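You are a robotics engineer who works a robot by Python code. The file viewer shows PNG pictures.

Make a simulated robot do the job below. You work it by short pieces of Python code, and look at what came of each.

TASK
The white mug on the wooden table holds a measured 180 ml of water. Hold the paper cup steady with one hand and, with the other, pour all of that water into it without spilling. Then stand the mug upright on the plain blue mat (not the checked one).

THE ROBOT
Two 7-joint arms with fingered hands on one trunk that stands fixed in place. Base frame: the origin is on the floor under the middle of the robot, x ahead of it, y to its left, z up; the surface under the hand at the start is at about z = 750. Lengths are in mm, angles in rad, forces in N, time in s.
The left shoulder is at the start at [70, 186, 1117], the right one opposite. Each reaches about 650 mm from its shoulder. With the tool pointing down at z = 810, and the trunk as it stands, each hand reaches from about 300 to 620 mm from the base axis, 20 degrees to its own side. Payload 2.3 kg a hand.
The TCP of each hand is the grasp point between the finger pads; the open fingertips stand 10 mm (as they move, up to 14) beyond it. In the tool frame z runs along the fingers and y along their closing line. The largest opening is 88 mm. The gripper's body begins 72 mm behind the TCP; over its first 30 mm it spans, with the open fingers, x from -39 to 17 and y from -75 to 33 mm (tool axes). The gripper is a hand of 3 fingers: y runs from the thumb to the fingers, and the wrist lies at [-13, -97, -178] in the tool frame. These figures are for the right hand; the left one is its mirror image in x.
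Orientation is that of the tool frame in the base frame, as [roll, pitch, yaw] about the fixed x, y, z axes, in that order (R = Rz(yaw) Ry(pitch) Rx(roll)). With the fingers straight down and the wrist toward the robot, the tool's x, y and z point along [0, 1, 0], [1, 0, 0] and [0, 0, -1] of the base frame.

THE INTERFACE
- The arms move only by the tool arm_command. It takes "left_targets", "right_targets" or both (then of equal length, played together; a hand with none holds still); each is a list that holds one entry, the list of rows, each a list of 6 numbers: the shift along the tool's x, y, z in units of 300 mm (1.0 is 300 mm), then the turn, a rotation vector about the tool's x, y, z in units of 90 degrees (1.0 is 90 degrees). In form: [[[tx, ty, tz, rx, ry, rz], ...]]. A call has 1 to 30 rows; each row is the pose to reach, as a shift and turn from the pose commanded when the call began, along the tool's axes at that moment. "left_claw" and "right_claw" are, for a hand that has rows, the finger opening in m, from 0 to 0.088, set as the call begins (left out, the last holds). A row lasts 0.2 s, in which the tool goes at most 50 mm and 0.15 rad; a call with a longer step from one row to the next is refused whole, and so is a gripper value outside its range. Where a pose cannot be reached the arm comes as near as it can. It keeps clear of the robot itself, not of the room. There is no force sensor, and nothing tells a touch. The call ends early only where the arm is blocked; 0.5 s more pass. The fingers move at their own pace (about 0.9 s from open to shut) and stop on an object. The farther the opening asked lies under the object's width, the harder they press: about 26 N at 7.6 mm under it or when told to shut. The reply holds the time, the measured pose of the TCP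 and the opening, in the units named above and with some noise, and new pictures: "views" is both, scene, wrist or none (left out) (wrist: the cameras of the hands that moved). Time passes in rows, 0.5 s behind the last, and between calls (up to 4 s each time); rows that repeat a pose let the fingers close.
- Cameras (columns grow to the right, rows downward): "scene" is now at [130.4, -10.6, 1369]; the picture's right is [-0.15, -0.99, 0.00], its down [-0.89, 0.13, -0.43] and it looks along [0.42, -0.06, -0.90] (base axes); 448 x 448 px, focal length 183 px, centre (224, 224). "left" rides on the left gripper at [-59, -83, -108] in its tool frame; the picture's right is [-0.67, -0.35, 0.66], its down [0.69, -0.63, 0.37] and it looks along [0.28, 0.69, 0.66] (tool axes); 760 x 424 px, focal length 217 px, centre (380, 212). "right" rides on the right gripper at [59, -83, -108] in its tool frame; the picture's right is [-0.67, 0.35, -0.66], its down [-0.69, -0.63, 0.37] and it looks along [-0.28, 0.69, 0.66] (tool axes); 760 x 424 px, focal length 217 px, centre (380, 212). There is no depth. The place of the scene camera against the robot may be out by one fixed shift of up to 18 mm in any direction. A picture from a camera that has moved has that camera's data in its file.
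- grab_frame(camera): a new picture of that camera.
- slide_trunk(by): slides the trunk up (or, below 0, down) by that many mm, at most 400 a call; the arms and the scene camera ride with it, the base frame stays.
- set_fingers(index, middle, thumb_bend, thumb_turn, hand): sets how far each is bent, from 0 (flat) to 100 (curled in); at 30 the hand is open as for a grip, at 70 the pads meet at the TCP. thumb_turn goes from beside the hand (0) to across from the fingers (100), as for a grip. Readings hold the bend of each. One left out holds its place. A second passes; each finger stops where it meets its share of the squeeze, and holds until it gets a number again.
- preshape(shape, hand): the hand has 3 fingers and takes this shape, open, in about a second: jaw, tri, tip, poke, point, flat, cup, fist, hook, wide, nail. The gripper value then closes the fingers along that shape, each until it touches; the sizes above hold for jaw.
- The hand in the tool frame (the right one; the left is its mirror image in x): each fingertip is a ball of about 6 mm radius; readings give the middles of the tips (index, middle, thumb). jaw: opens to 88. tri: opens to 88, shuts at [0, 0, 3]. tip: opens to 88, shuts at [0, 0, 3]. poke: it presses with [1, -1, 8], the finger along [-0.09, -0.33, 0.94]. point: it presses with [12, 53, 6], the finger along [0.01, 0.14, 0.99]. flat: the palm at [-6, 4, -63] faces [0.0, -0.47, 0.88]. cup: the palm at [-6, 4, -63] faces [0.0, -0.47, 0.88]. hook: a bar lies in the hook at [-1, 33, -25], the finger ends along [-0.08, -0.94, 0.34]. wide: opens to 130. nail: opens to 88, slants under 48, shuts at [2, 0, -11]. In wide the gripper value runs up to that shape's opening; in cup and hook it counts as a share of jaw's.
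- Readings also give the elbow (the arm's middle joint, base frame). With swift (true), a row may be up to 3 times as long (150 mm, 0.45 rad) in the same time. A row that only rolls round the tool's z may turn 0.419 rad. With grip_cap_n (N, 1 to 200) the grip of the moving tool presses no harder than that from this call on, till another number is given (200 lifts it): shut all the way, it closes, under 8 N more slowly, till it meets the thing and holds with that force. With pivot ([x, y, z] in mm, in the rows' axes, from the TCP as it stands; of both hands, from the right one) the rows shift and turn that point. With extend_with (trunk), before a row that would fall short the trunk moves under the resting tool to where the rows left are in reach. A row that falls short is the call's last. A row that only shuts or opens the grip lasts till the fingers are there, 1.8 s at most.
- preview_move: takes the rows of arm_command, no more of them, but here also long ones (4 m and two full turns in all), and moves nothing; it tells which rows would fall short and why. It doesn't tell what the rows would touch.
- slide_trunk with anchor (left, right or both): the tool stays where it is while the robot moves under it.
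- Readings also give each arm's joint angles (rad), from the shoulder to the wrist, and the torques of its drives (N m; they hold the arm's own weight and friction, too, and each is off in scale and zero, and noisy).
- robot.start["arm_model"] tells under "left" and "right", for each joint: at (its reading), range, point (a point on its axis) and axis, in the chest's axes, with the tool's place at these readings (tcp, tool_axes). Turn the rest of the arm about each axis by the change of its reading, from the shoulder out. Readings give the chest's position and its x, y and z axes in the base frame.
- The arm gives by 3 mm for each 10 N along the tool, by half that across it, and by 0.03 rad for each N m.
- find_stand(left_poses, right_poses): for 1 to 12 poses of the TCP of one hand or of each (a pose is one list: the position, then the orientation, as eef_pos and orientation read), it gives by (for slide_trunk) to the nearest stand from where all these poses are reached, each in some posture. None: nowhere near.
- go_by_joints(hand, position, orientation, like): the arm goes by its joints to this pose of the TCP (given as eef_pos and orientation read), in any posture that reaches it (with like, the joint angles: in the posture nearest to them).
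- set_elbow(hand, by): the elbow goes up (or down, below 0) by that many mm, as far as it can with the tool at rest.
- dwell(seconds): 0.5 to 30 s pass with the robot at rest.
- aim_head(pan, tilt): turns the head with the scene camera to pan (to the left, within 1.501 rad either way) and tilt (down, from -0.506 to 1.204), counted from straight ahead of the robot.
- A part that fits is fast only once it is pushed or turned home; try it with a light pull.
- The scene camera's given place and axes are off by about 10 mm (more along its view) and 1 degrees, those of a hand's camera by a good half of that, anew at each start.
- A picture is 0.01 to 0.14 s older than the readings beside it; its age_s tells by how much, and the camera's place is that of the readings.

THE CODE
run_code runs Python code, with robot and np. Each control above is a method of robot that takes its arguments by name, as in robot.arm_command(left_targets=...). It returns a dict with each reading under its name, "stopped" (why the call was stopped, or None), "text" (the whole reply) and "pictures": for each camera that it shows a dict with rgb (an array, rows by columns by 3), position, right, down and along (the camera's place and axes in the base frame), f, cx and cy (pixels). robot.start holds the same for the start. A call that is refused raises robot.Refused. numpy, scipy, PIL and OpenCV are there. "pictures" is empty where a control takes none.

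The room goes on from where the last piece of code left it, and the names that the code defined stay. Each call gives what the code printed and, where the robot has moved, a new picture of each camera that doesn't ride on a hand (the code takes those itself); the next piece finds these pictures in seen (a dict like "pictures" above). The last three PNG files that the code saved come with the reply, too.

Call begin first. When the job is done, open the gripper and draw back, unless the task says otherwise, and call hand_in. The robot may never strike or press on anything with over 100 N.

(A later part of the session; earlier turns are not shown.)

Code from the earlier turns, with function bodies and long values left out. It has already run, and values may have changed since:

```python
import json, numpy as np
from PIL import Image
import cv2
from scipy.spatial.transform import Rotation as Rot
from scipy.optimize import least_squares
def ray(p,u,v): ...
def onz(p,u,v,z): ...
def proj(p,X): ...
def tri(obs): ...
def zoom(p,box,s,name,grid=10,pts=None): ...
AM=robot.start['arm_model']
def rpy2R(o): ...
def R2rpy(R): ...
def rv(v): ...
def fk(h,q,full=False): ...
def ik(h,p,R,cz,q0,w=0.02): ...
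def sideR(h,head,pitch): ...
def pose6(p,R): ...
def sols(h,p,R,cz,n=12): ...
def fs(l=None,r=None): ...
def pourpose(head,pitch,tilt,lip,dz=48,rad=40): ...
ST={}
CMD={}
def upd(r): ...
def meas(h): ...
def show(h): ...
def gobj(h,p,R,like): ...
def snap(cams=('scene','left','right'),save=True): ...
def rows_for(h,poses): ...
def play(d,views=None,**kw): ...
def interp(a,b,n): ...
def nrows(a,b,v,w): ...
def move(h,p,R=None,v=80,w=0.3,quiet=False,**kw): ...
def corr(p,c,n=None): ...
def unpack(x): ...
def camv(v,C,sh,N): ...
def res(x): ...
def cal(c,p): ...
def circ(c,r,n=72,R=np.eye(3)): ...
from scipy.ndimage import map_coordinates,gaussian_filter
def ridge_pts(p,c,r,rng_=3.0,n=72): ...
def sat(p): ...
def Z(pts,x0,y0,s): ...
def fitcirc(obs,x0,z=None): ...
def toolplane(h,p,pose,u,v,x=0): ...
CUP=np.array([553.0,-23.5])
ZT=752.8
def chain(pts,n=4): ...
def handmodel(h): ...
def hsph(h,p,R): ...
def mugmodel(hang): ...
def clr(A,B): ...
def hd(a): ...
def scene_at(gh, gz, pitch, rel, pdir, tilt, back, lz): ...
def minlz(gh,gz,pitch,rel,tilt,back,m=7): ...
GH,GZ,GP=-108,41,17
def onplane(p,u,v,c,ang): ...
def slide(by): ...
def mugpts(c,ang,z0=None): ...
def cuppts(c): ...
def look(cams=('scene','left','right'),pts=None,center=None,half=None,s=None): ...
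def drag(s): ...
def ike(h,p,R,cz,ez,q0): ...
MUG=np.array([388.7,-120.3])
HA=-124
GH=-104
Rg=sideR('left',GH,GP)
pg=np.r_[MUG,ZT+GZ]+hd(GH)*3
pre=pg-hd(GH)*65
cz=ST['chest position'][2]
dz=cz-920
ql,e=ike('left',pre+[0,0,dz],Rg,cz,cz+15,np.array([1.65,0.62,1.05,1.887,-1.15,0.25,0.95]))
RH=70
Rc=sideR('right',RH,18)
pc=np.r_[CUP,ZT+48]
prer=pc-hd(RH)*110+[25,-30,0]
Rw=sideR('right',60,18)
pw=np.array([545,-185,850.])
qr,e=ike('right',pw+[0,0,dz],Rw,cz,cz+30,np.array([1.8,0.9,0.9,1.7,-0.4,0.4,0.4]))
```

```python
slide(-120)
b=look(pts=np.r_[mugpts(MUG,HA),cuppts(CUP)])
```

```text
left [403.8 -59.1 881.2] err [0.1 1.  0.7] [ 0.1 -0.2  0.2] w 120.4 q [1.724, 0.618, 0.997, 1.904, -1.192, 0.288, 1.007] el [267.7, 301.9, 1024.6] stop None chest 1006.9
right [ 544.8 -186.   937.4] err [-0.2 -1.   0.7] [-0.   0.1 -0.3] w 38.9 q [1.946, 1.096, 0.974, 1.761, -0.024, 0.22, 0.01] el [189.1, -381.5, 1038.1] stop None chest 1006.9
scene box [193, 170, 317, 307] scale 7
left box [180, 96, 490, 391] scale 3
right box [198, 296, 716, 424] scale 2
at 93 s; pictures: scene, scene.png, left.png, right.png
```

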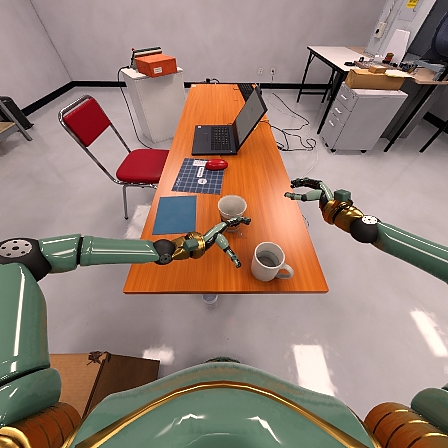

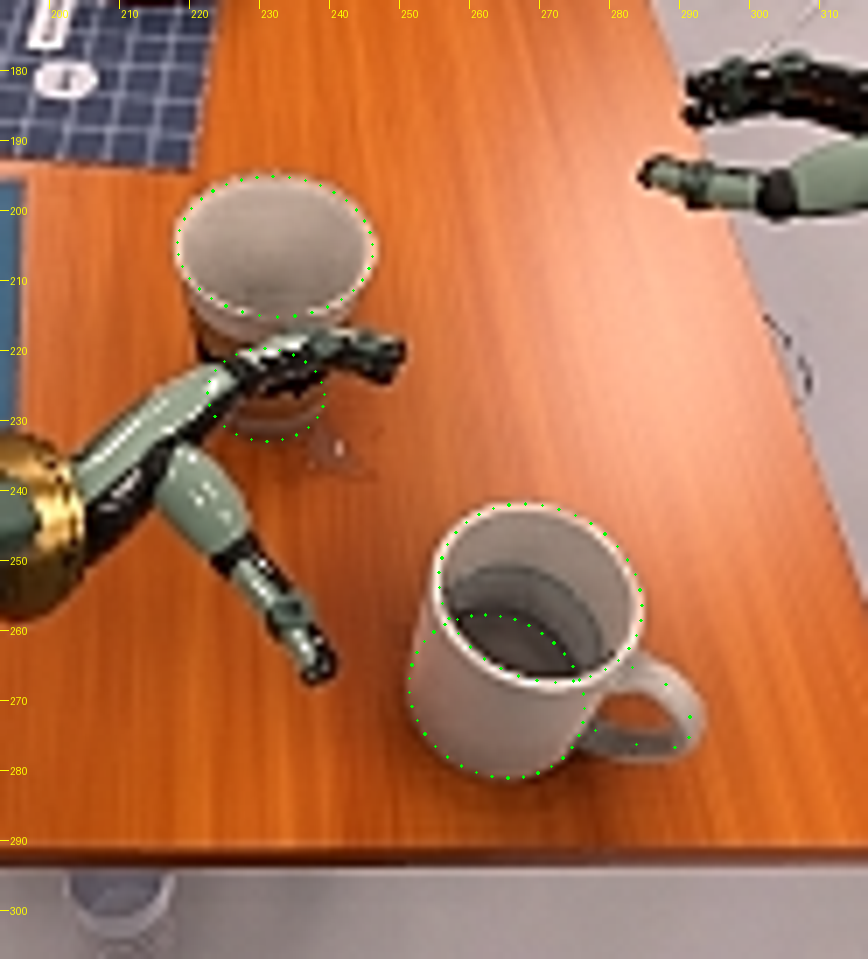

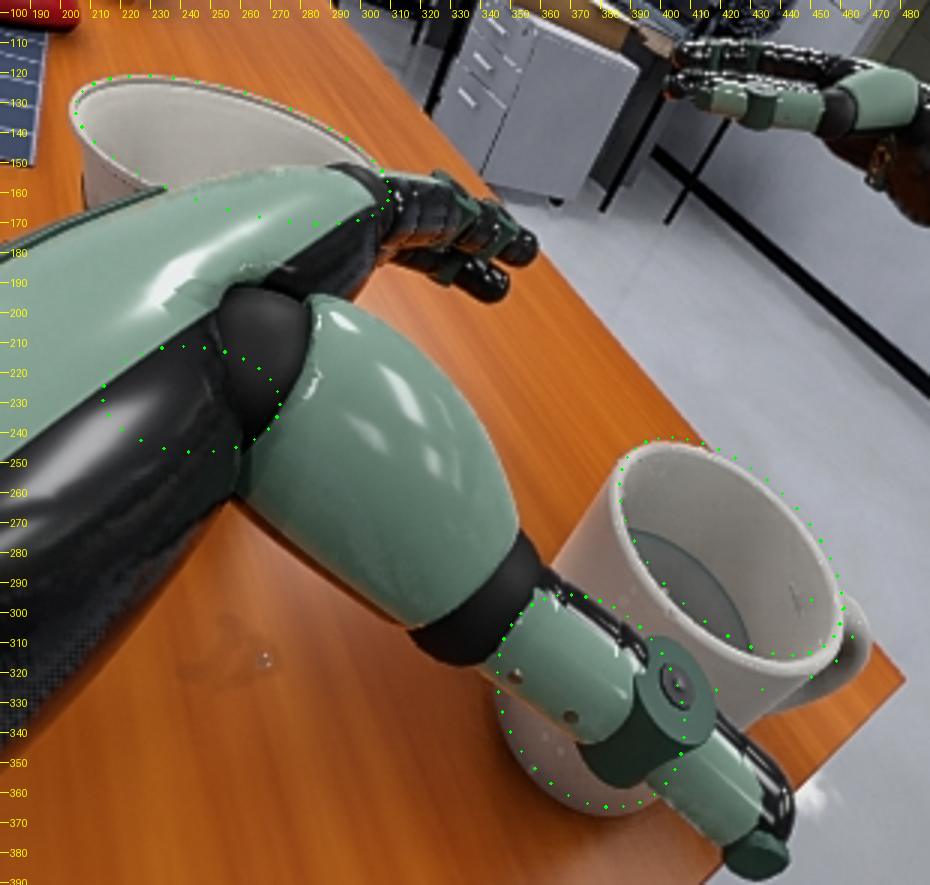

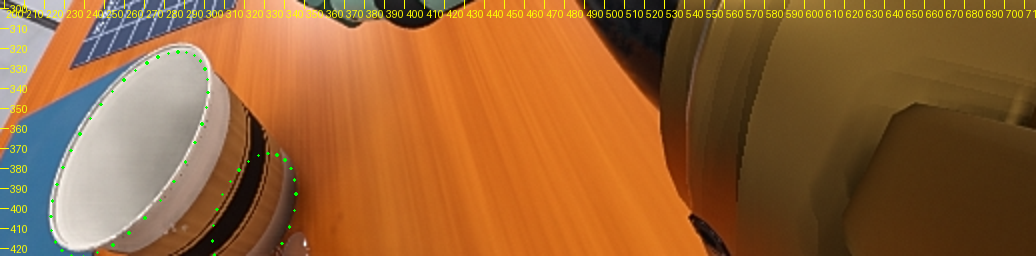

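```python
slide(-80)
b=look(pts=np.r_[mugpts(MUG,HA),cuppts(CUP)]);print(ST['left_joint torques'])
```

```text
left [403.2 -59.7 801.9] err [-0.5  0.4  1.4] [ 0.1 -0.3  0.3] w 120.4 q [1.709, 0.618, 1.004, 1.901, -1.194, 0.288, 0.997] el [268.3, 301.0, 942.4] stop None chest 928.5
right [ 544.  -185.5  856.4] err [-1.  -0.5 -0.3] [-0.   0.1 -0.3] w 38.9 q [1.922, 1.098, 0.991, 1.759, -0.044, 0.223, 0.021] el [188.0, -382.9, 959.8] stop None chest 928.5
scene box [192, 150, 327, 295] scale 6
left box [188, 0, 559, 349] scale 2
right box [0, 255, 760, 424] scale 2
[4.6, -0.17, 3.07, 0.01, -0.15, 0.58, 0.06]
at 94 s; pictures: scene, scene.png, left.png, right.png
```

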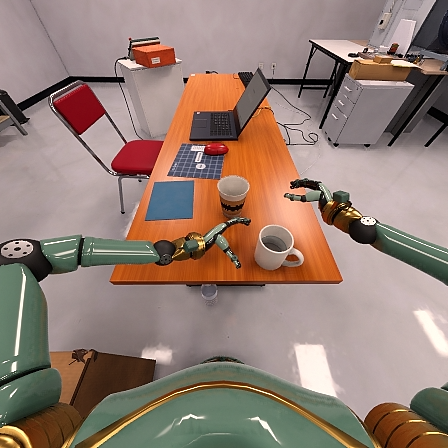

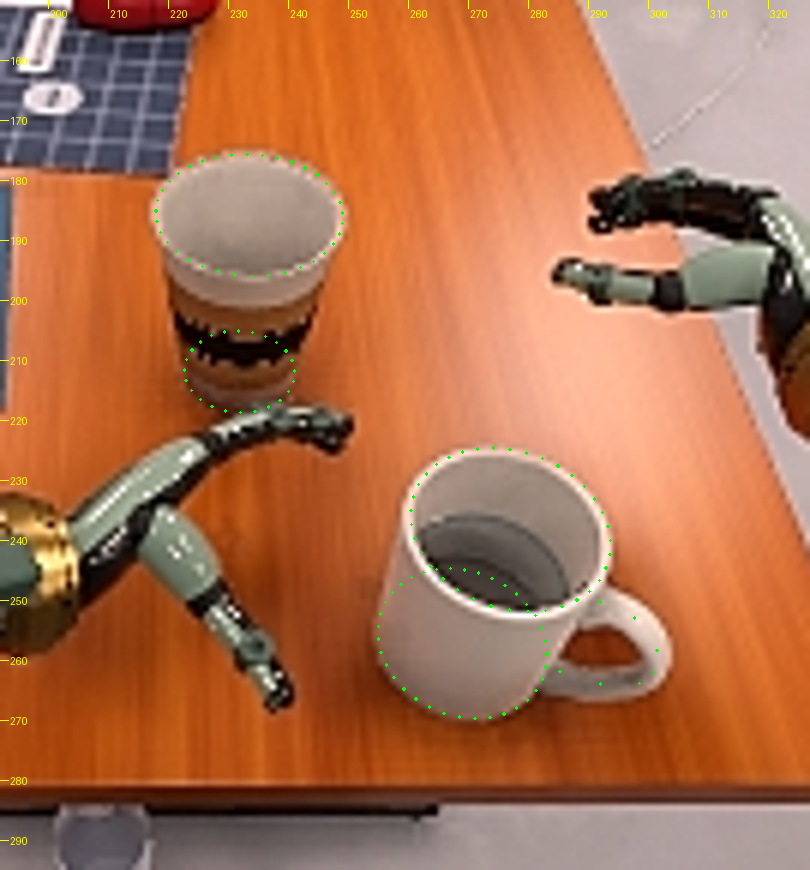

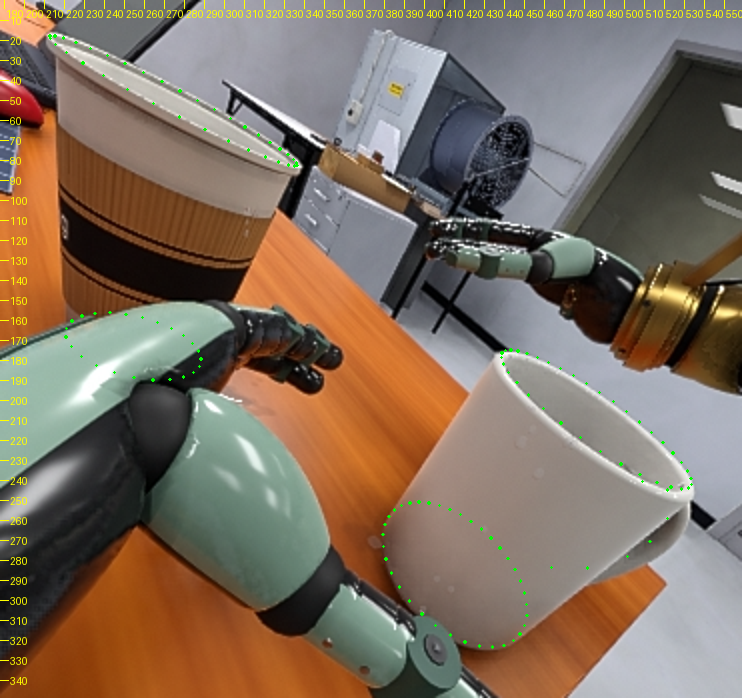

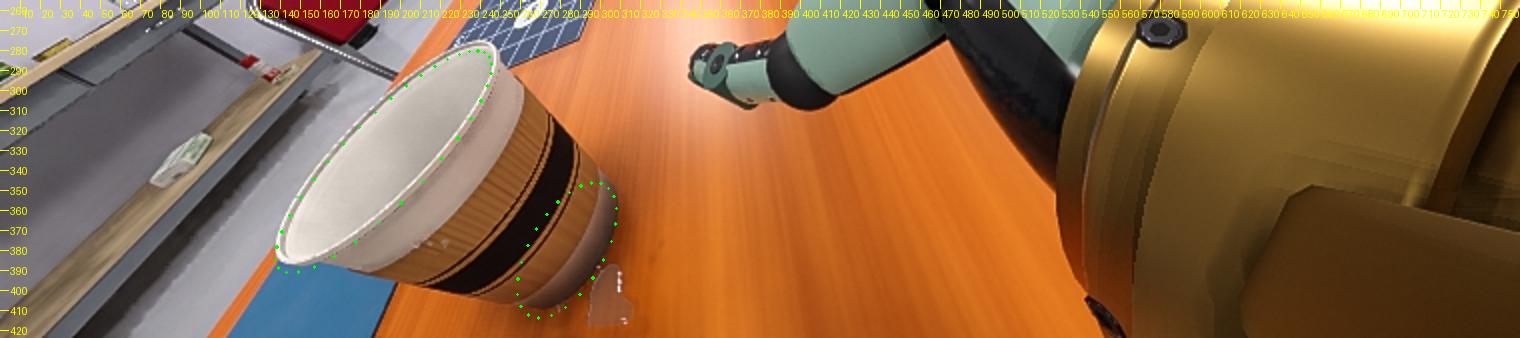

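```python
MUG=np.array([388.2,-119.8]);pg=np.r_[MUG,ZT+GZ]+hd(GH)*3
r=move('left',pg-hd(GH)*5,Rg,v=25)
b=look(('scene','left'),pts=np.r_[mugpts(MUG,HA),[pg-hd(GH)*80]]);print(ST['left_joint torques'],ST['left_fingertips'])
```

```text
left [ 388.9 -117.3  794.2] err [0.2 0.6 0.4] [ 0.1 -0.3  0.3] w 120.4 q [1.766, 0.332, 0.902, 1.869, -0.834, 0.494, 0.799] el [291.2, 240.9, 958.7] stop None chest 930.3
scene box [216, 199, 327, 296] scale 9
left box [229, 115, 521, 358] scale 3
[5.39, 1.01, 3.0, 0.31, -0.1, 0.42, 0.05] [[-4.7, 66.4, -9.4], [9.8, 66.5, -6.3], [0.3, -66.7, -9.4]]
at 98 s; pictures: scene, scene.png, left.png
```

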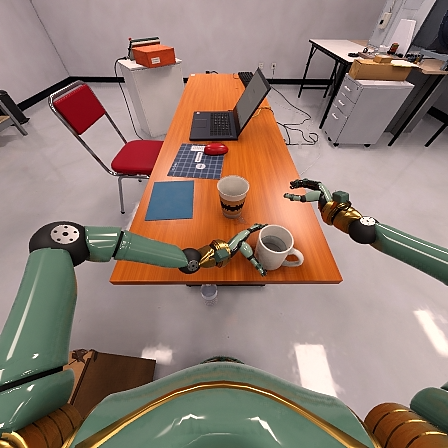

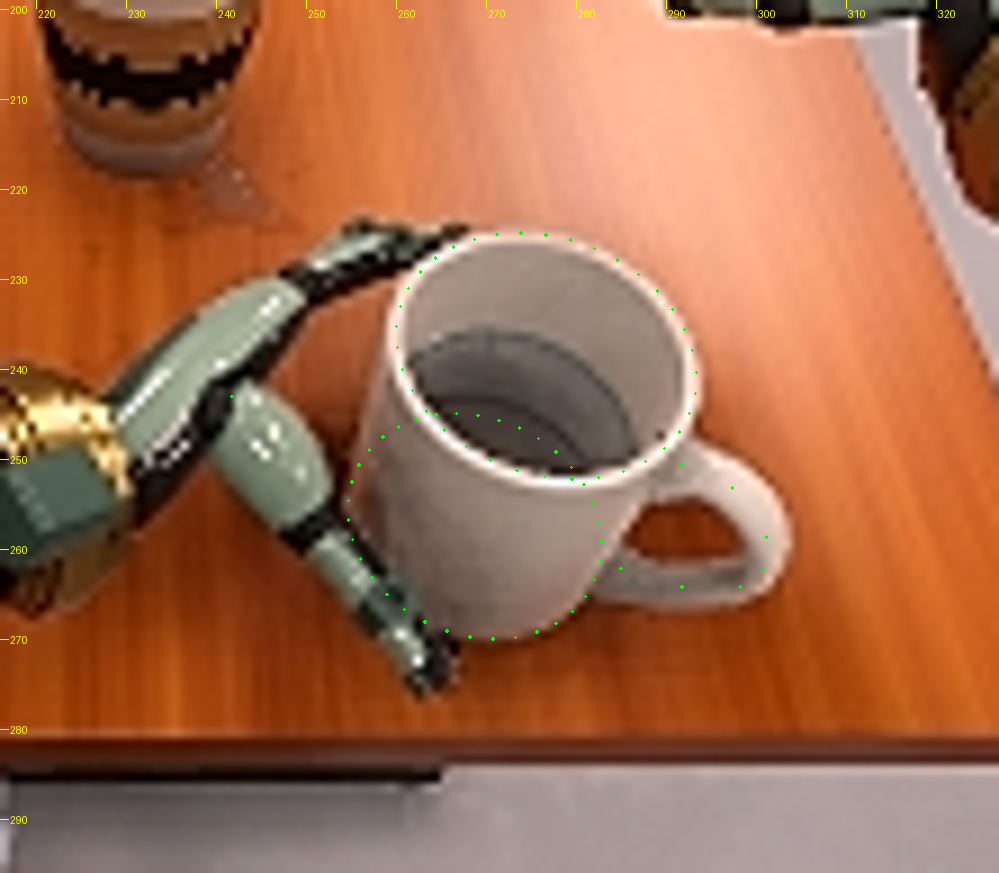

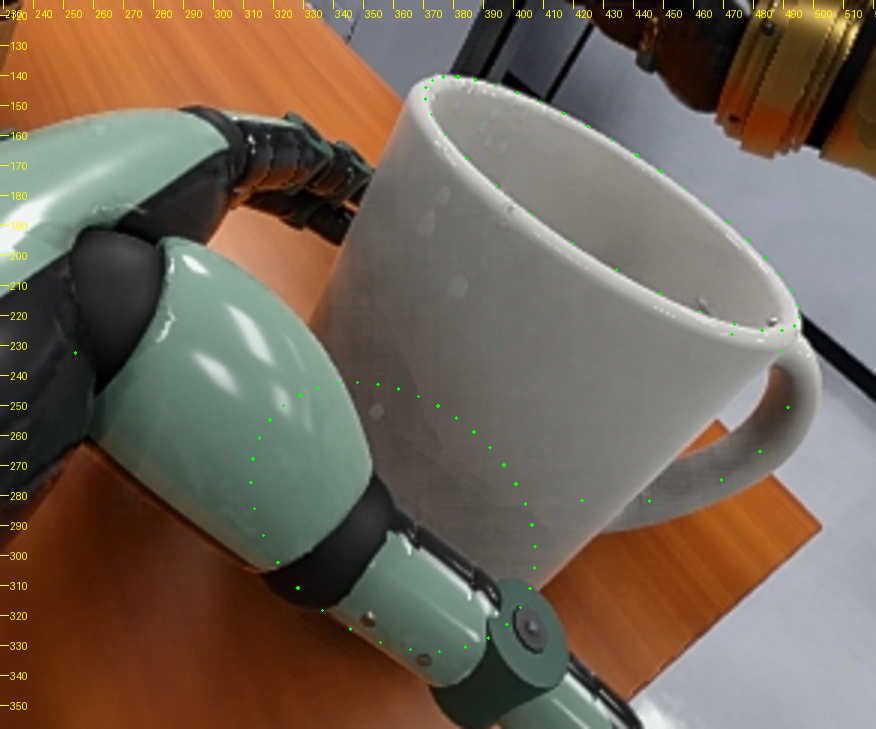

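```python
pg2=pg-Rg[:,1]*2
r=move('left',pg2,Rg,v=10)
r=play({'left':[CMD['left']]*3},left_claw=0.106,grip_cap_n=6);print(ST['left_grip_width'],ST['left_fingertips'],ST['left_bend'])
r=play({'left':[CMD['left']]*10},left_claw=0.0,grip_cap_n=6);print(ST['left_grip_width'],ST['left_fingertips'],ST['left_bend'])
r=play({'left':[CMD['left']]*5},left_claw=0.0,grip_cap_n=200);print(ST['left_grip_width'],ST['left_fingertips'],ST['left_bend']);show('left')
b=look(('scene','left'),pts=np.r_[mugpts(MUG,HA),[pg-hd(GH)*80]]);print(ST['left_joint torques'],ST['left_fingertips'])
G0=b;G0pose=meas('left')
```

```text
left [ 386.3 -122.5  794.3] err [ 0.8 -0.3  0.5] [ 0.1 -0.3  0.3] w 120.4 q [1.773, 0.311, 0.897, 1.874, -0.806, 0.513, 0.785] el [293.6, 238.6, 960.0] stop None chest 930.3
105.6 [[-5.1, 59.0, -2.8], [9.2, 58.8, -1.4], [-0.2, -59.1, -3.8]] [24.0, 24.0, 0.0, 100.0]
76.9 [[-5.6, 51.6, 1.0], [9.1, 46.4, 2.6], [-0.6, -40.2, 2.8]] [28.0, 34.0, 43.0, 98.0]
70.6 [[-4.7, 49.0, 2.0], [9.0, 44.0, 3.3], [-0.5, -37.2, 3.5]] [30.0, 35.0, 47.0, 99.0]
left [ 385.9 -121.6  792.8] err [ 0.4  0.6 -1. ] [-0.1 -0.  -0.1] w 70.6 q [1.77, 0.316, 0.904, 1.869, -0.82, 0.497, 0.796] el [292.4, 241.7, 958.1] stop None chest 930.2
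scene box [216, 199, 327, 296] scale 9
left box [216, 111, 513, 356] scale 3
[5.08, 0.18, 3.0, 0.71, -0.35, 0.46, -0.05] [[-4.7, 49.0, 2.0], [9.0, 44.0, 3.3], [-0.5, -37.2, 3.5]]
at 106 s; pictures: scene, scene.png, left.png
```

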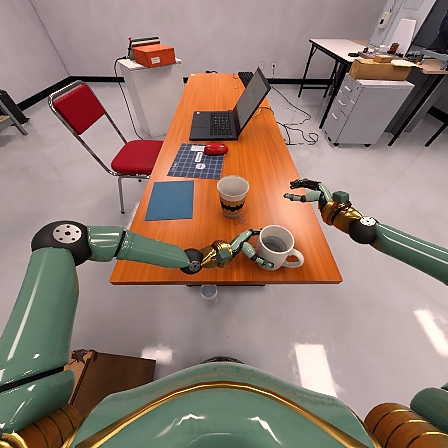

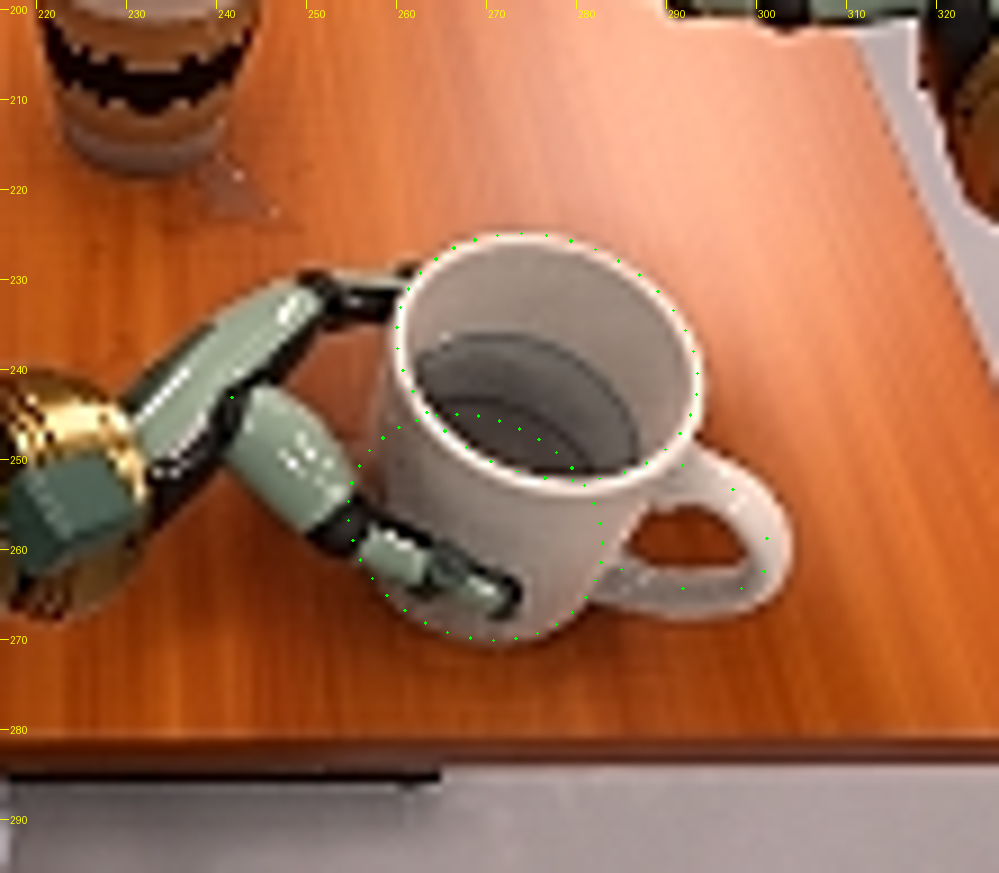

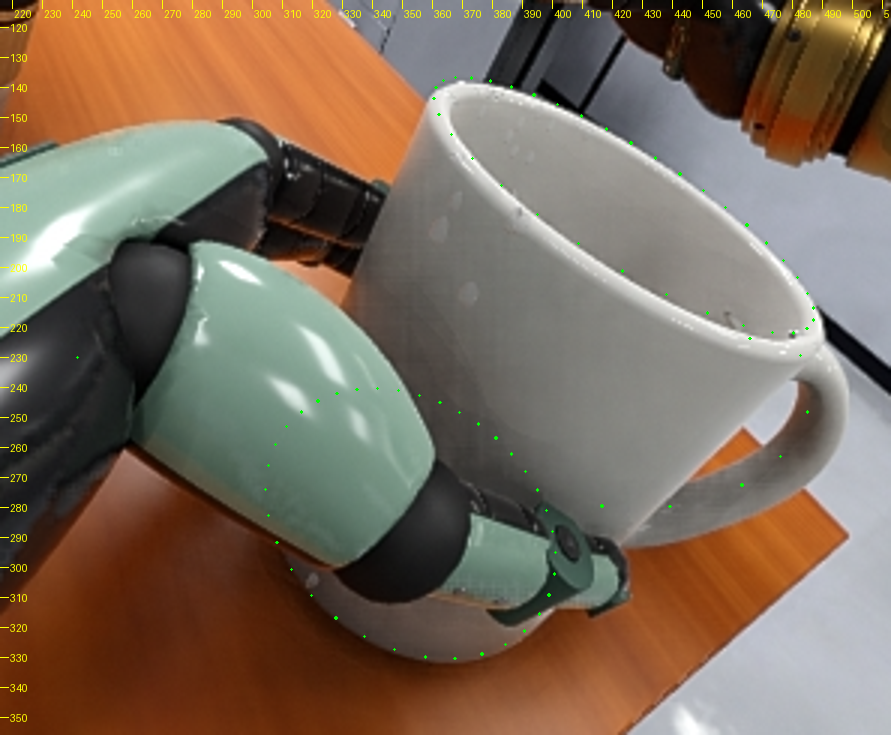

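```python
r=move('left',CMD['left'][0]+[0,0,15],v=12)
G1={'left':cal('left',snap(('left',),save=False)['left'])}
upd(robot.dwell(seconds=3))
b=look(('scene','left'),pts=np.r_[mugpts(MUG,HA,ZT+15),[pg-hd(GH)*80]]);show('left');print(ST['left_joint torques'],ST['left_fingertips'])
def overlay(pa,pb,name,box=(280,110,520,350),s=4):
    a=cv2.cvtColor(pa['rgb'],cv2.COLOR_RGB2GRAY);c=cv2.cvtColor(pb['rgb'],cv2.COLOR_RGB2GRAY)
    Image.fromarray(np.stack([a,c,c],-1)).crop(box).resize(((box[2]-box[0])*s,(box[3]-box[1])*s),Image.BICUBIC).save(name)
overlay(G0['left'],b['left'],'o.png')
G2=b
```

```text
left [ 384.9 -121.2  808.7] err [-0.6  1.  -0.1] [ 0.  -0.1 -0.2] w 71.7 q [1.829, 0.325, 0.908, 1.902, -0.777, 0.483, 0.796] el [286.5, 242.9, 970.6] stop None chest 930.2
scene box [216, 196, 329, 293] scale 8
left box [212, 109, 512, 353] scale 3
left [ 384.8 -121.2  808.6] err [-0.7  1.  -0.2] [ 0.  -0.1 -0.2] w 70.2 q [1.829, 0.325, 0.908, 1.901, -0.778, 0.483, 0.796] el [286.5, 242.9, 970.6] stop None chest 930.2
[6.4, 1.04, 4.66, -0.42, -0.29, 1.25, 0.17] [[-3.8, 48.6, 2.4], [10.6, 44.6, 4.1], [2.1, -38.0, 1.9]]
at 111 s; pictures: scene, scene.png, left.png, o.png
```

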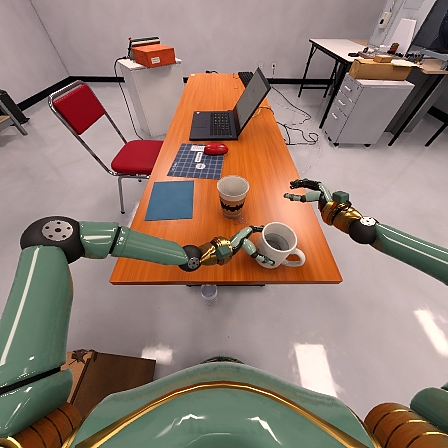

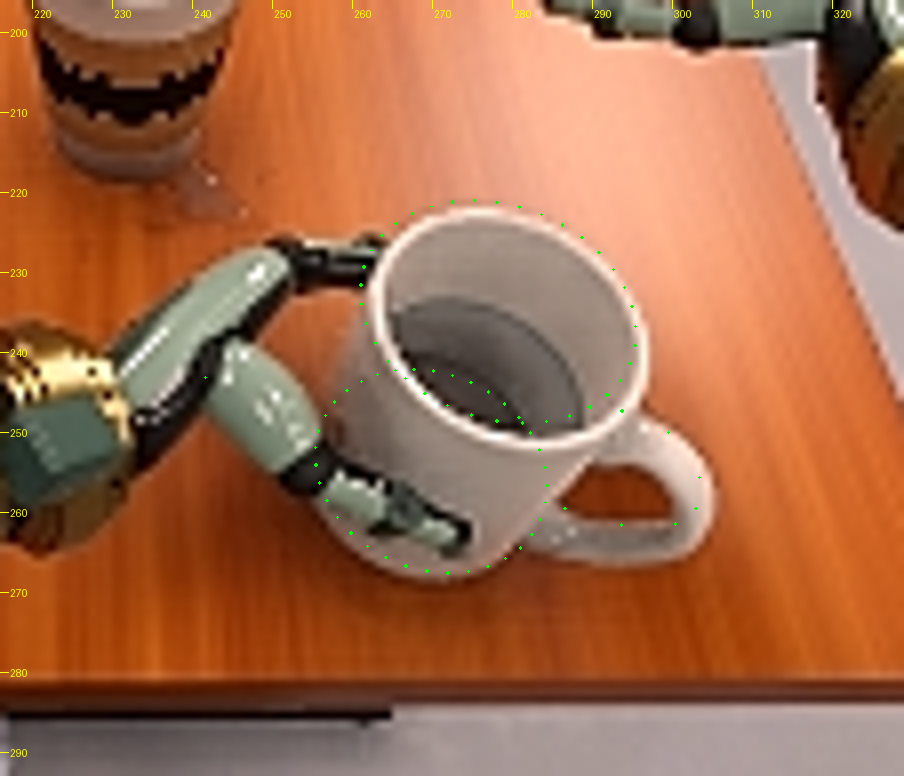

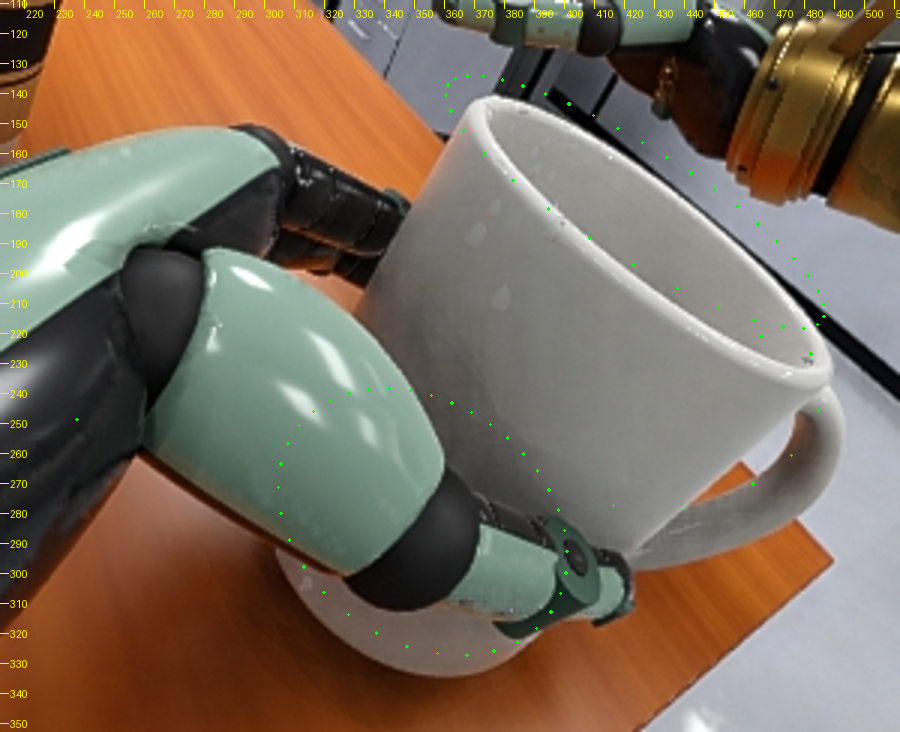

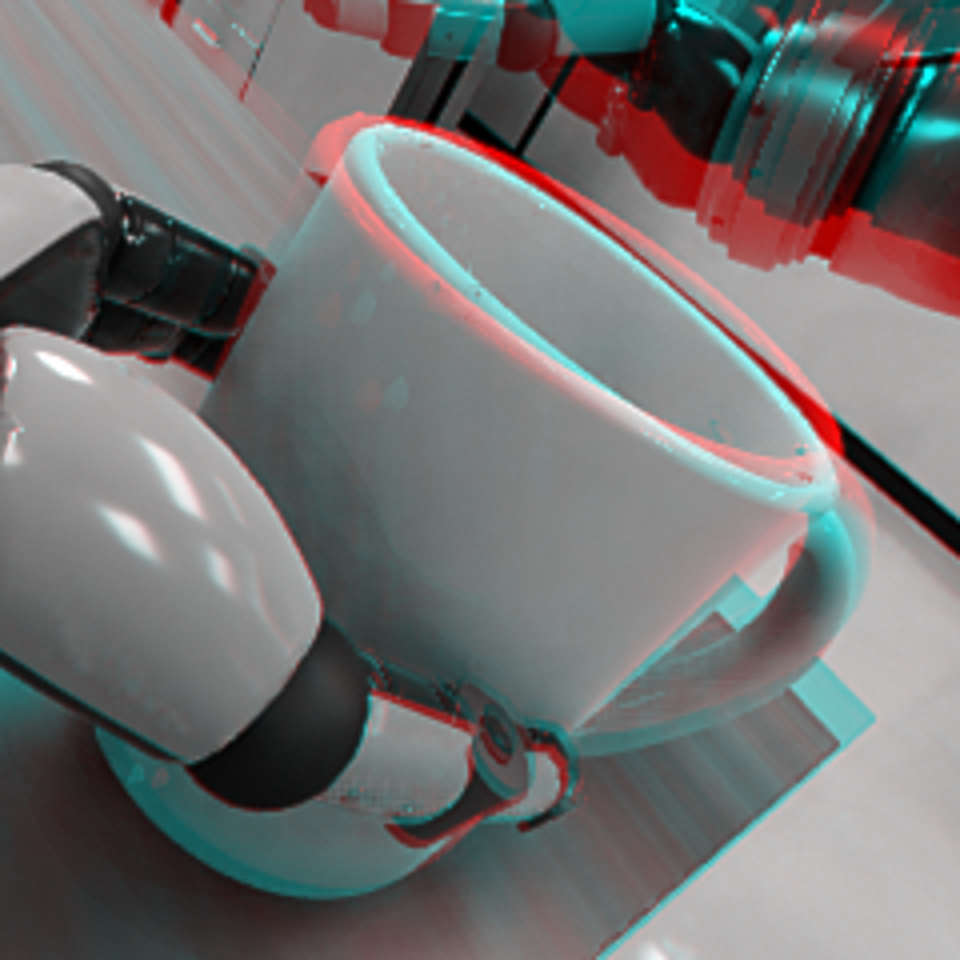

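```python
upd(robot.dwell(seconds=4))
G3={'left':cal('left',snap(('left',),save=False)['left'])}
overlay(G1['left'],G2['left'],'a.png');overlay(G2['left'],G3['left'],'b.png')
zoom(G3['left'],(290,120,510,345),5,'c.png')
print(ST['left_fingertips'],ST['left_grip_width'])
```

```text
[[-4.3, 50.1, 1.8], [10.6, 44.6, 4.1], [1.9, -37.7, 2.9]] 72.2
at 115 s; pictures: scene, a.png, b.png, c.png
```

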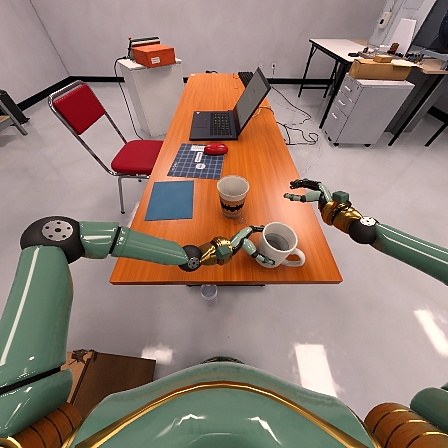

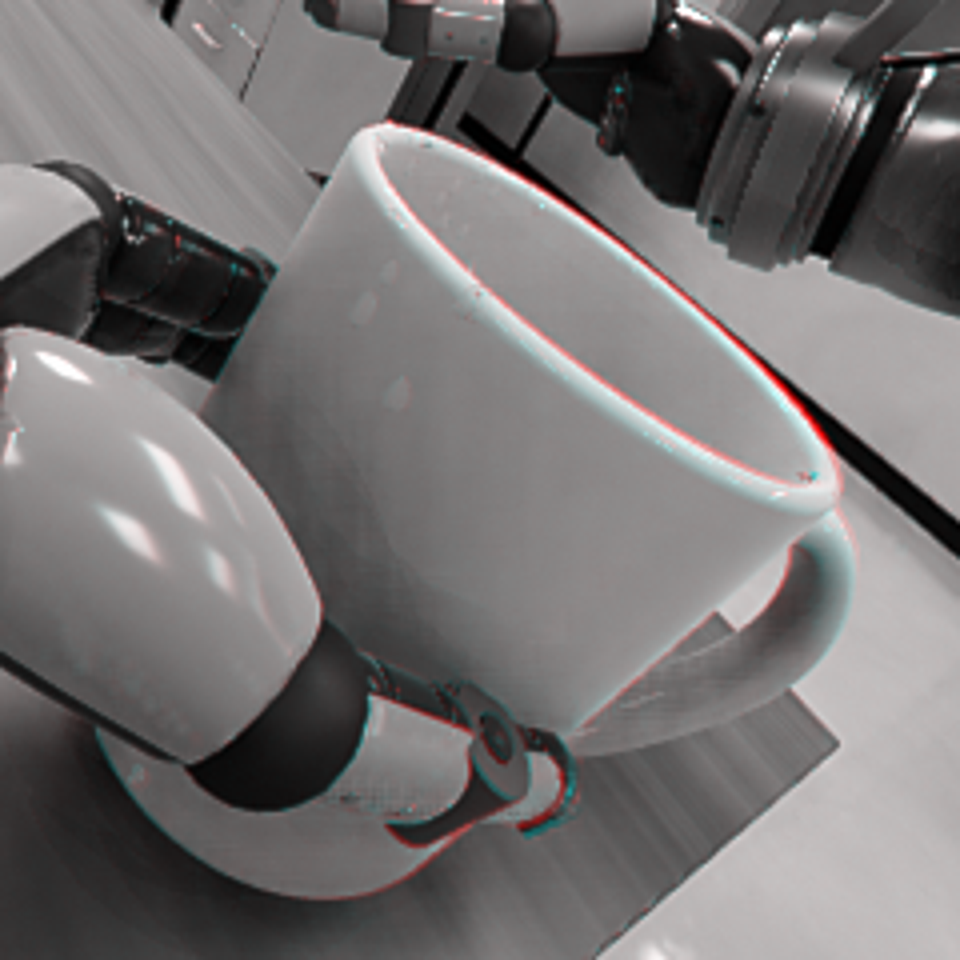

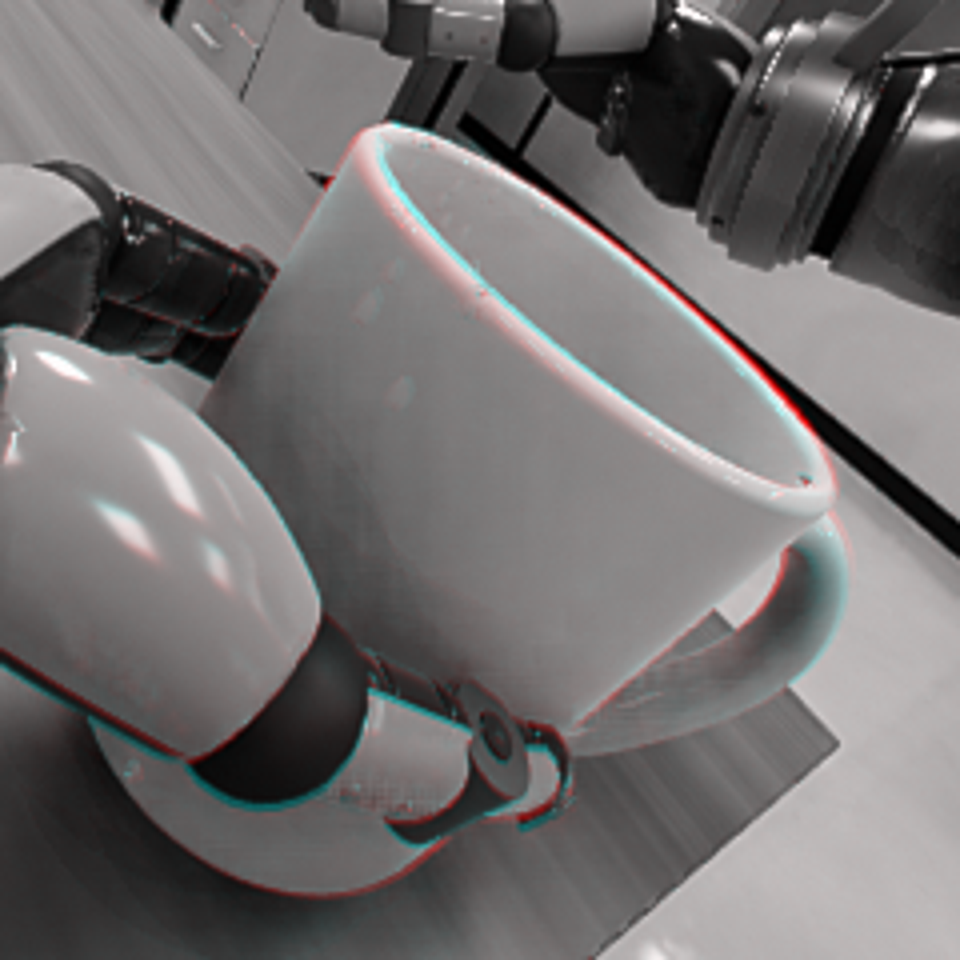

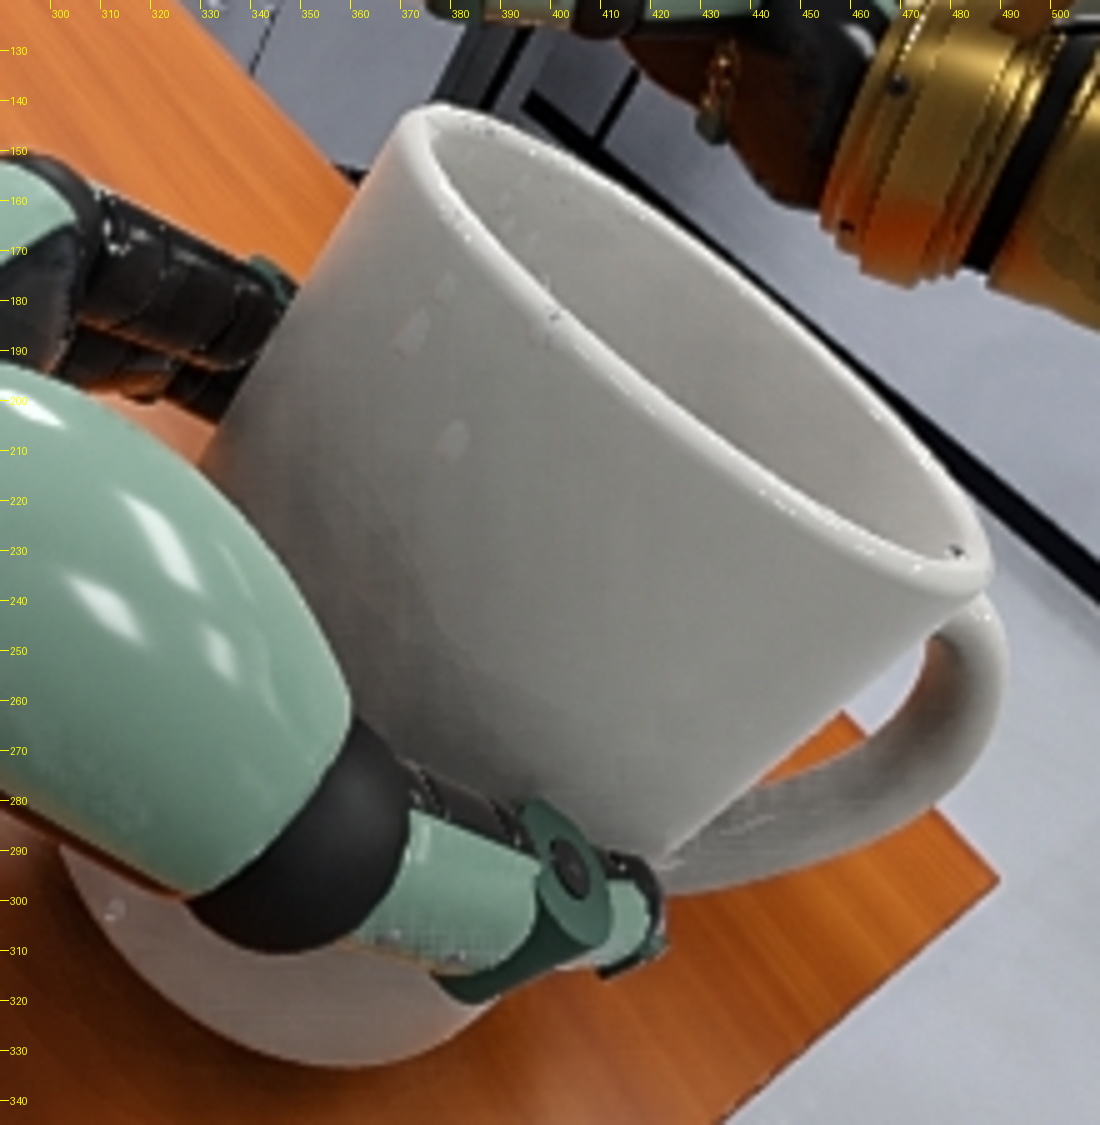

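```python
from scipy.ndimage import gaussian_filter1d
def cam_in_tool(h):
    p=cal(h,snap((h,),save=False)[h]);t,R=meas(h)
    return dict(position=R.T@(p['position']-t),right=R.T@p['right'],down=R.T@p['down'],along=R.T@p['along'],f=p['f'],cx=p['cx'],cy=p['cy'])
t,R=G0pose;p=G0['left']
LT=dict(position=R.T@(p['position']-t),right=R.T@p['right'],down=R.T@p['down'],along=R.T@p['along'],f=p['f'],cx=p['cx'],cy=p['cy'])
def axR(a):
    a=a/np.linalg.norm(a);x=np.cross(a,[0.3,0.5,0.8]);x/=np.linalg.norm(x);return np.stack([x,np.cross(a,x),a],1)
def track(rgb,c,a,cam=None,r=37.8,its=(9,6,4,3,2.5),n=90):
    cam=LT if cam is None else cam
    g=gaussian_filter(rgb.astype(float).min(2),0.8);c=np.array(c,float);a=np.array(a,float)
    for w in its:
        B=axR(a);uv=proj(cam,circ(c,r,n,B));t=np.roll(uv,-1,0)-np.roll(uv,1,0);nn=np.stack([t[:,1],-t[:,0]],1);nn/=np.linalg.norm(nn,axis=1)[:,None]
        s=np.arange(-w-4,w+4.01,0.25);pts=uv[:,None]+nn[:,None]*s[None,:,None]
        pr=map_coordinates(g,[pts[...,1]-0.5,pts[...,0]-0.5],order=1,mode='nearest')
        sc=np.minimum(pr[:,16:-16]-pr[:,:-32],pr[:,16:-16]-pr[:,32:]);sc=gaussian_filter1d(sc,2,axis=1);k=sc.argmax(1);ok=sc.max(1)>8
        tg=uv+nn*s[16:-16][k][:,None]
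        def f(x):
            Rx=rv(B[:,0]*x[3]+B[:,1]*x[4]);return ((proj(cam,circ(c+x[:3],r,n,Rx@B))-tg)*nn).sum(1)[ok]
        o=least_squares(f,np.zeros(5),loss='soft_l1',f_scale=0.7,x_scale=[1,1,1,.02,.02])
        c=c+o.x[:3];a=rv(B[:,0]*o.x[3]+B[:,1]*o.x[4])@a
    return c,a/np.linalg.norm(a),round(float(np.sqrt((o.fun**2).mean())),2),int(ok.sum())
c=R.T@(np.r_[MUG,846.9]-t);a=R.T@np.array([0,0,1.]);print('nominal',c,a)
for n_,G in(('G0',G0),('G1',G1),('G2',G2),('G3',G3)):
    if n_=='G1': a=rv([0,-0.08,0])@a*0+rv([0,0.08,0])@a;c=c+[1,-1,4]
    c,a,e,k=track(G['left']['rgb'],c,a);print(n_,c,a,e,k,'axis at x=0',c-a*c[0]/a[0],'pitch',np.degrees(np.arctan2(-a[2],-a[0])))
q=dict(LT,rgb=G3['left']['rgb'])
zoom(q,(290,120,510,345),5,'c.png',pts=proj(q,np.r_[circ(c,37.8,60,axR(a)),circ(c-a*91.5,37.6,60,axR(a))]))
MC,MA=c,a
```

```text
nominal [-51.077   1.833 -17.976] [-0.957  0.001 -0.292]
G0 [-49.865   1.459 -15.416] [-0.958 -0.008 -0.288] 0.19 90 axis at x=0 [ 0.     1.855 -0.418] pitch 16.739739317745386
G1 [-49.416   0.349 -11.026] [-0.979 -0.008 -0.201] 0.18 90 axis at x=0 [ 0.     0.758 -0.862] pitch 11.622149099654246
G2 [-48.867   0.706 -10.796] [-0.981 -0.013 -0.196] 0.19 90 axis at x=0 [ 0.     1.342 -1.036] pitch 11.294575769855681
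G3 [-48.803   1.179  -9.657] [-0.984 -0.016 -0.177] 0.2 90 axis at x=0 [ 0.     1.978 -0.881] pitch 10.194898645728925
at 115 s; pictures: c.png
```

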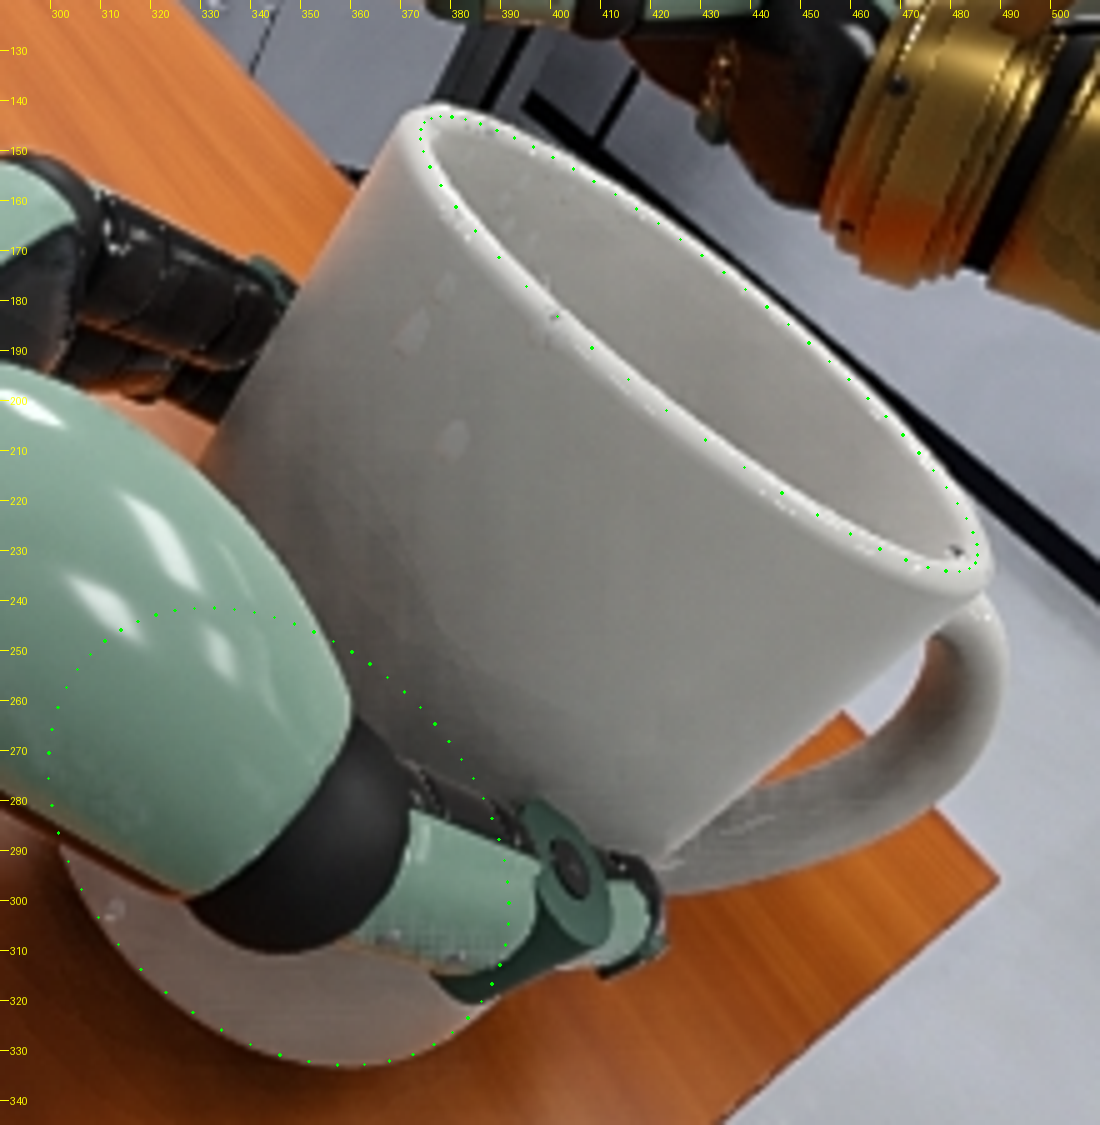

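```python
def mugnow(verbose=True):
    global MC,MA
    r=upd(robot.grab_frame(camera='left'));rgb=r['pictures']['left']['rgb']
    MC,MA,e,k=track(rgb,MC,MA)
    if verbose: print('t',ST['time_s'],MC.round(1),'pitch %.1f roll %.1f'%(np.degrees(np.arctan2(-MA[2],-MA[0])),np.degrees(np.arcsin(MA[1]))),'x0',(MC-MA*MC[0]/MA[0]).round(1)[1:],e,k,ST['left_grip_width'],ST['left_fingertips'])
    return rgb
mugnow()
for i in range(6):
    upd(robot.dwell(seconds=2));mugnow()
```

```text
t 114.5 [-48.8   1.1  -9.7] pitch 10.2 roll -0.9 x0 [ 2.  -0.9] 0.19 90 72.2 [[-4.3, 50.1, 1.8], [10.6, 44.6, 4.1], [1.9, -37.7, 2.9]]
t 116.5 [-49.3   3.1 -10.2] pitch 11.1 roll -0.4 x0 [ 3.5 -0.5] 0.21 90 69.8 [[-4.3, 50.1, 1.8], [9.8, 46.3, 3.8], [0.1, -35.4, 3.2]]
t 118.5 [-49.1   3.4 -10. ] pitch 11.1 roll -0.6 x0 [ 3.9 -0.4] 0.21 90 57.8 [[-4.3, 50.1, 1.8], [9.8, 46.3, 3.8], [0.1, -35.4, 3.2]]
t 120.5 [-49.3   3.7  -9.4] pitch 10.3 roll -0.7 x0 [ 4.3 -0.5] 0.22 90 57.9 [[-5.1, 50.2, 1.7], [10.4, 46.4, 3.9], [0.1, -35.4, 3.2]]
t 122.5 [-49.3   3.6  -9.5] pitch 10.3 roll -0.7 x0 [ 4.2 -0.6] 0.22 90 57.9 [[-5.1, 50.2, 1.7], [10.4, 46.4, 3.9], [0.1, -35.4, 3.2]]
t 124.5 [-48.9   3.2  -9.4] pitch 10.2 roll -1.2 x0 [ 4.3 -0.6] 0.22 90 57.9 [[-5.1, 50.2, 1.7], [10.4, 46.4, 3.9], [1.1, -34.7, 3.3]]
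t 126.5 [-49.1   3.8  -9.7] pitch 10.7 roll -0.6 x0 [ 4.4 -0.4] 0.19 90 57.9 [[-3.6, 49.9, 1.5], [10.4, 46.4, 3.9], [1.1, -34.7, 3.3]]
at 127 s; pictures: scene
```

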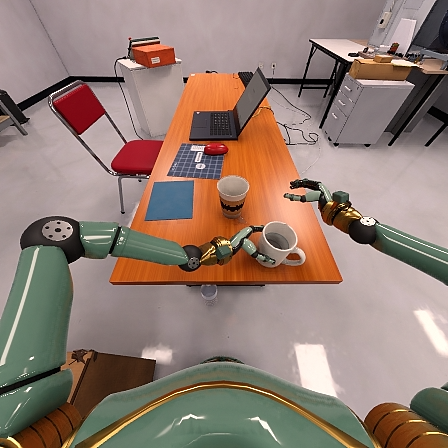

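```python
def mugframe():
    # mug frame in tool axes: origin rim centre, z up the axis, x = tool z projected
    z=MA/np.linalg.norm(MA);x=np.array([0,0,1.])-z*z[2];x/=np.linalg.norm(x)
    return MC.copy(),np.stack([x,np.cross(z,x),z],1)
def Rz(a): return rv([0,0,np.radians(a)])
def toolfor(rimc,Rm,mf=None):
    c,B=mugframe() if mf is None else mf
    R=Rm@B.T;return np.array(rimc)-R@c,R
def mugworld():
    t,R=meas('left');c,B=mugframe();return t+R@c,R@B
REL=-68
def tiltR(head,tilt,rel=None):
    rel=REL if rel is None else rel
    return rv(np.cross([0,0,1],hd(head+rel))*np.radians(tilt))@Rz(head)
def mugstate():
    c,Rm=mugworld();print('rim',c.round(1),'tilt %.1f toward %.0f'%(np.degrees(np.arccos(Rm[2,2])),np.degrees(np.arctan2(Rm[1,2],Rm[0,2]))))
mugstate()
p,R=toolfor([390,-112,895],Rz(-100))
r=move('left',p,R,v=20,w=0.08);mugnow();mugstate()
ctr=CMD['left'][0].copy()
R2=tiltR(-100,25)@mugframe()[1].T
r=move('left',ctr,R2,w=0.12);mugnow();mugstate()
upd(robot.dwell(seconds=2));mugnow();mugstate()
B=snap(('scene','left'))
```

```text
rim [ 387.2 -127.1  858.4] tilt 6.4 toward -110
left [ 385.2 -110.6  844.5] err [-0.4  1.  -0.5] [ 0.3 -0.2 -0. ] w 57.9 q [1.89, 0.391, 0.923, 2.021, -0.681, 0.585, 0.791] el [282.4, 256.2, 984.5] stop None chest 930.2
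t 128.8 [-48.7   3.4  -9. ] pitch 10.1 roll -1.3 x0 [ 4.5 -0.3] 0.21 90 57.9 [[-3.6, 49.9, 1.5], [10.4, 46.4, 3.9], [1.1, -34.7, 3.3]]
rim [ 388.9 -111.7  894. ] tilt 1.2 toward -141
left [ 385.1 -111.1  844.4] err [-0.5  0.5 -0.6] [-0.   0.2 -0.1] w 58.3 q [1.909, 0.33, 0.838, 2.032, -0.782, 0.808, 0.511] el [285.2, 245.9, 985.6] stop None chest 930.2
t 132.8 [-49.2   4.3  -9.4] pitch 10.6 roll -0.5 x0 [ 4.7 -0.2] 0.31 89 58.3 [[-3.6, 49.9, 1.5], [10.4, 46.4, 3.9], [0.0, -36.1, 3.6]]
rim [ 369.6 -115.9  892. ] tilt 23.9 toward -168
t 134.8 [-48.6   3.1  -8.4] pitch 9.3 roll -0.9 x0 [ 3.9 -0.5] 0.38 90 73.7 [[-3.5, 48.3, 2.3], [10.4, 46.4, 3.9], [1.1, -35.8, 2.3]]
rim [ 368.7 -116.4  890.8] tilt 24.7 toward -166
at 135 s; pictures: scene, scene.png, left.png
```

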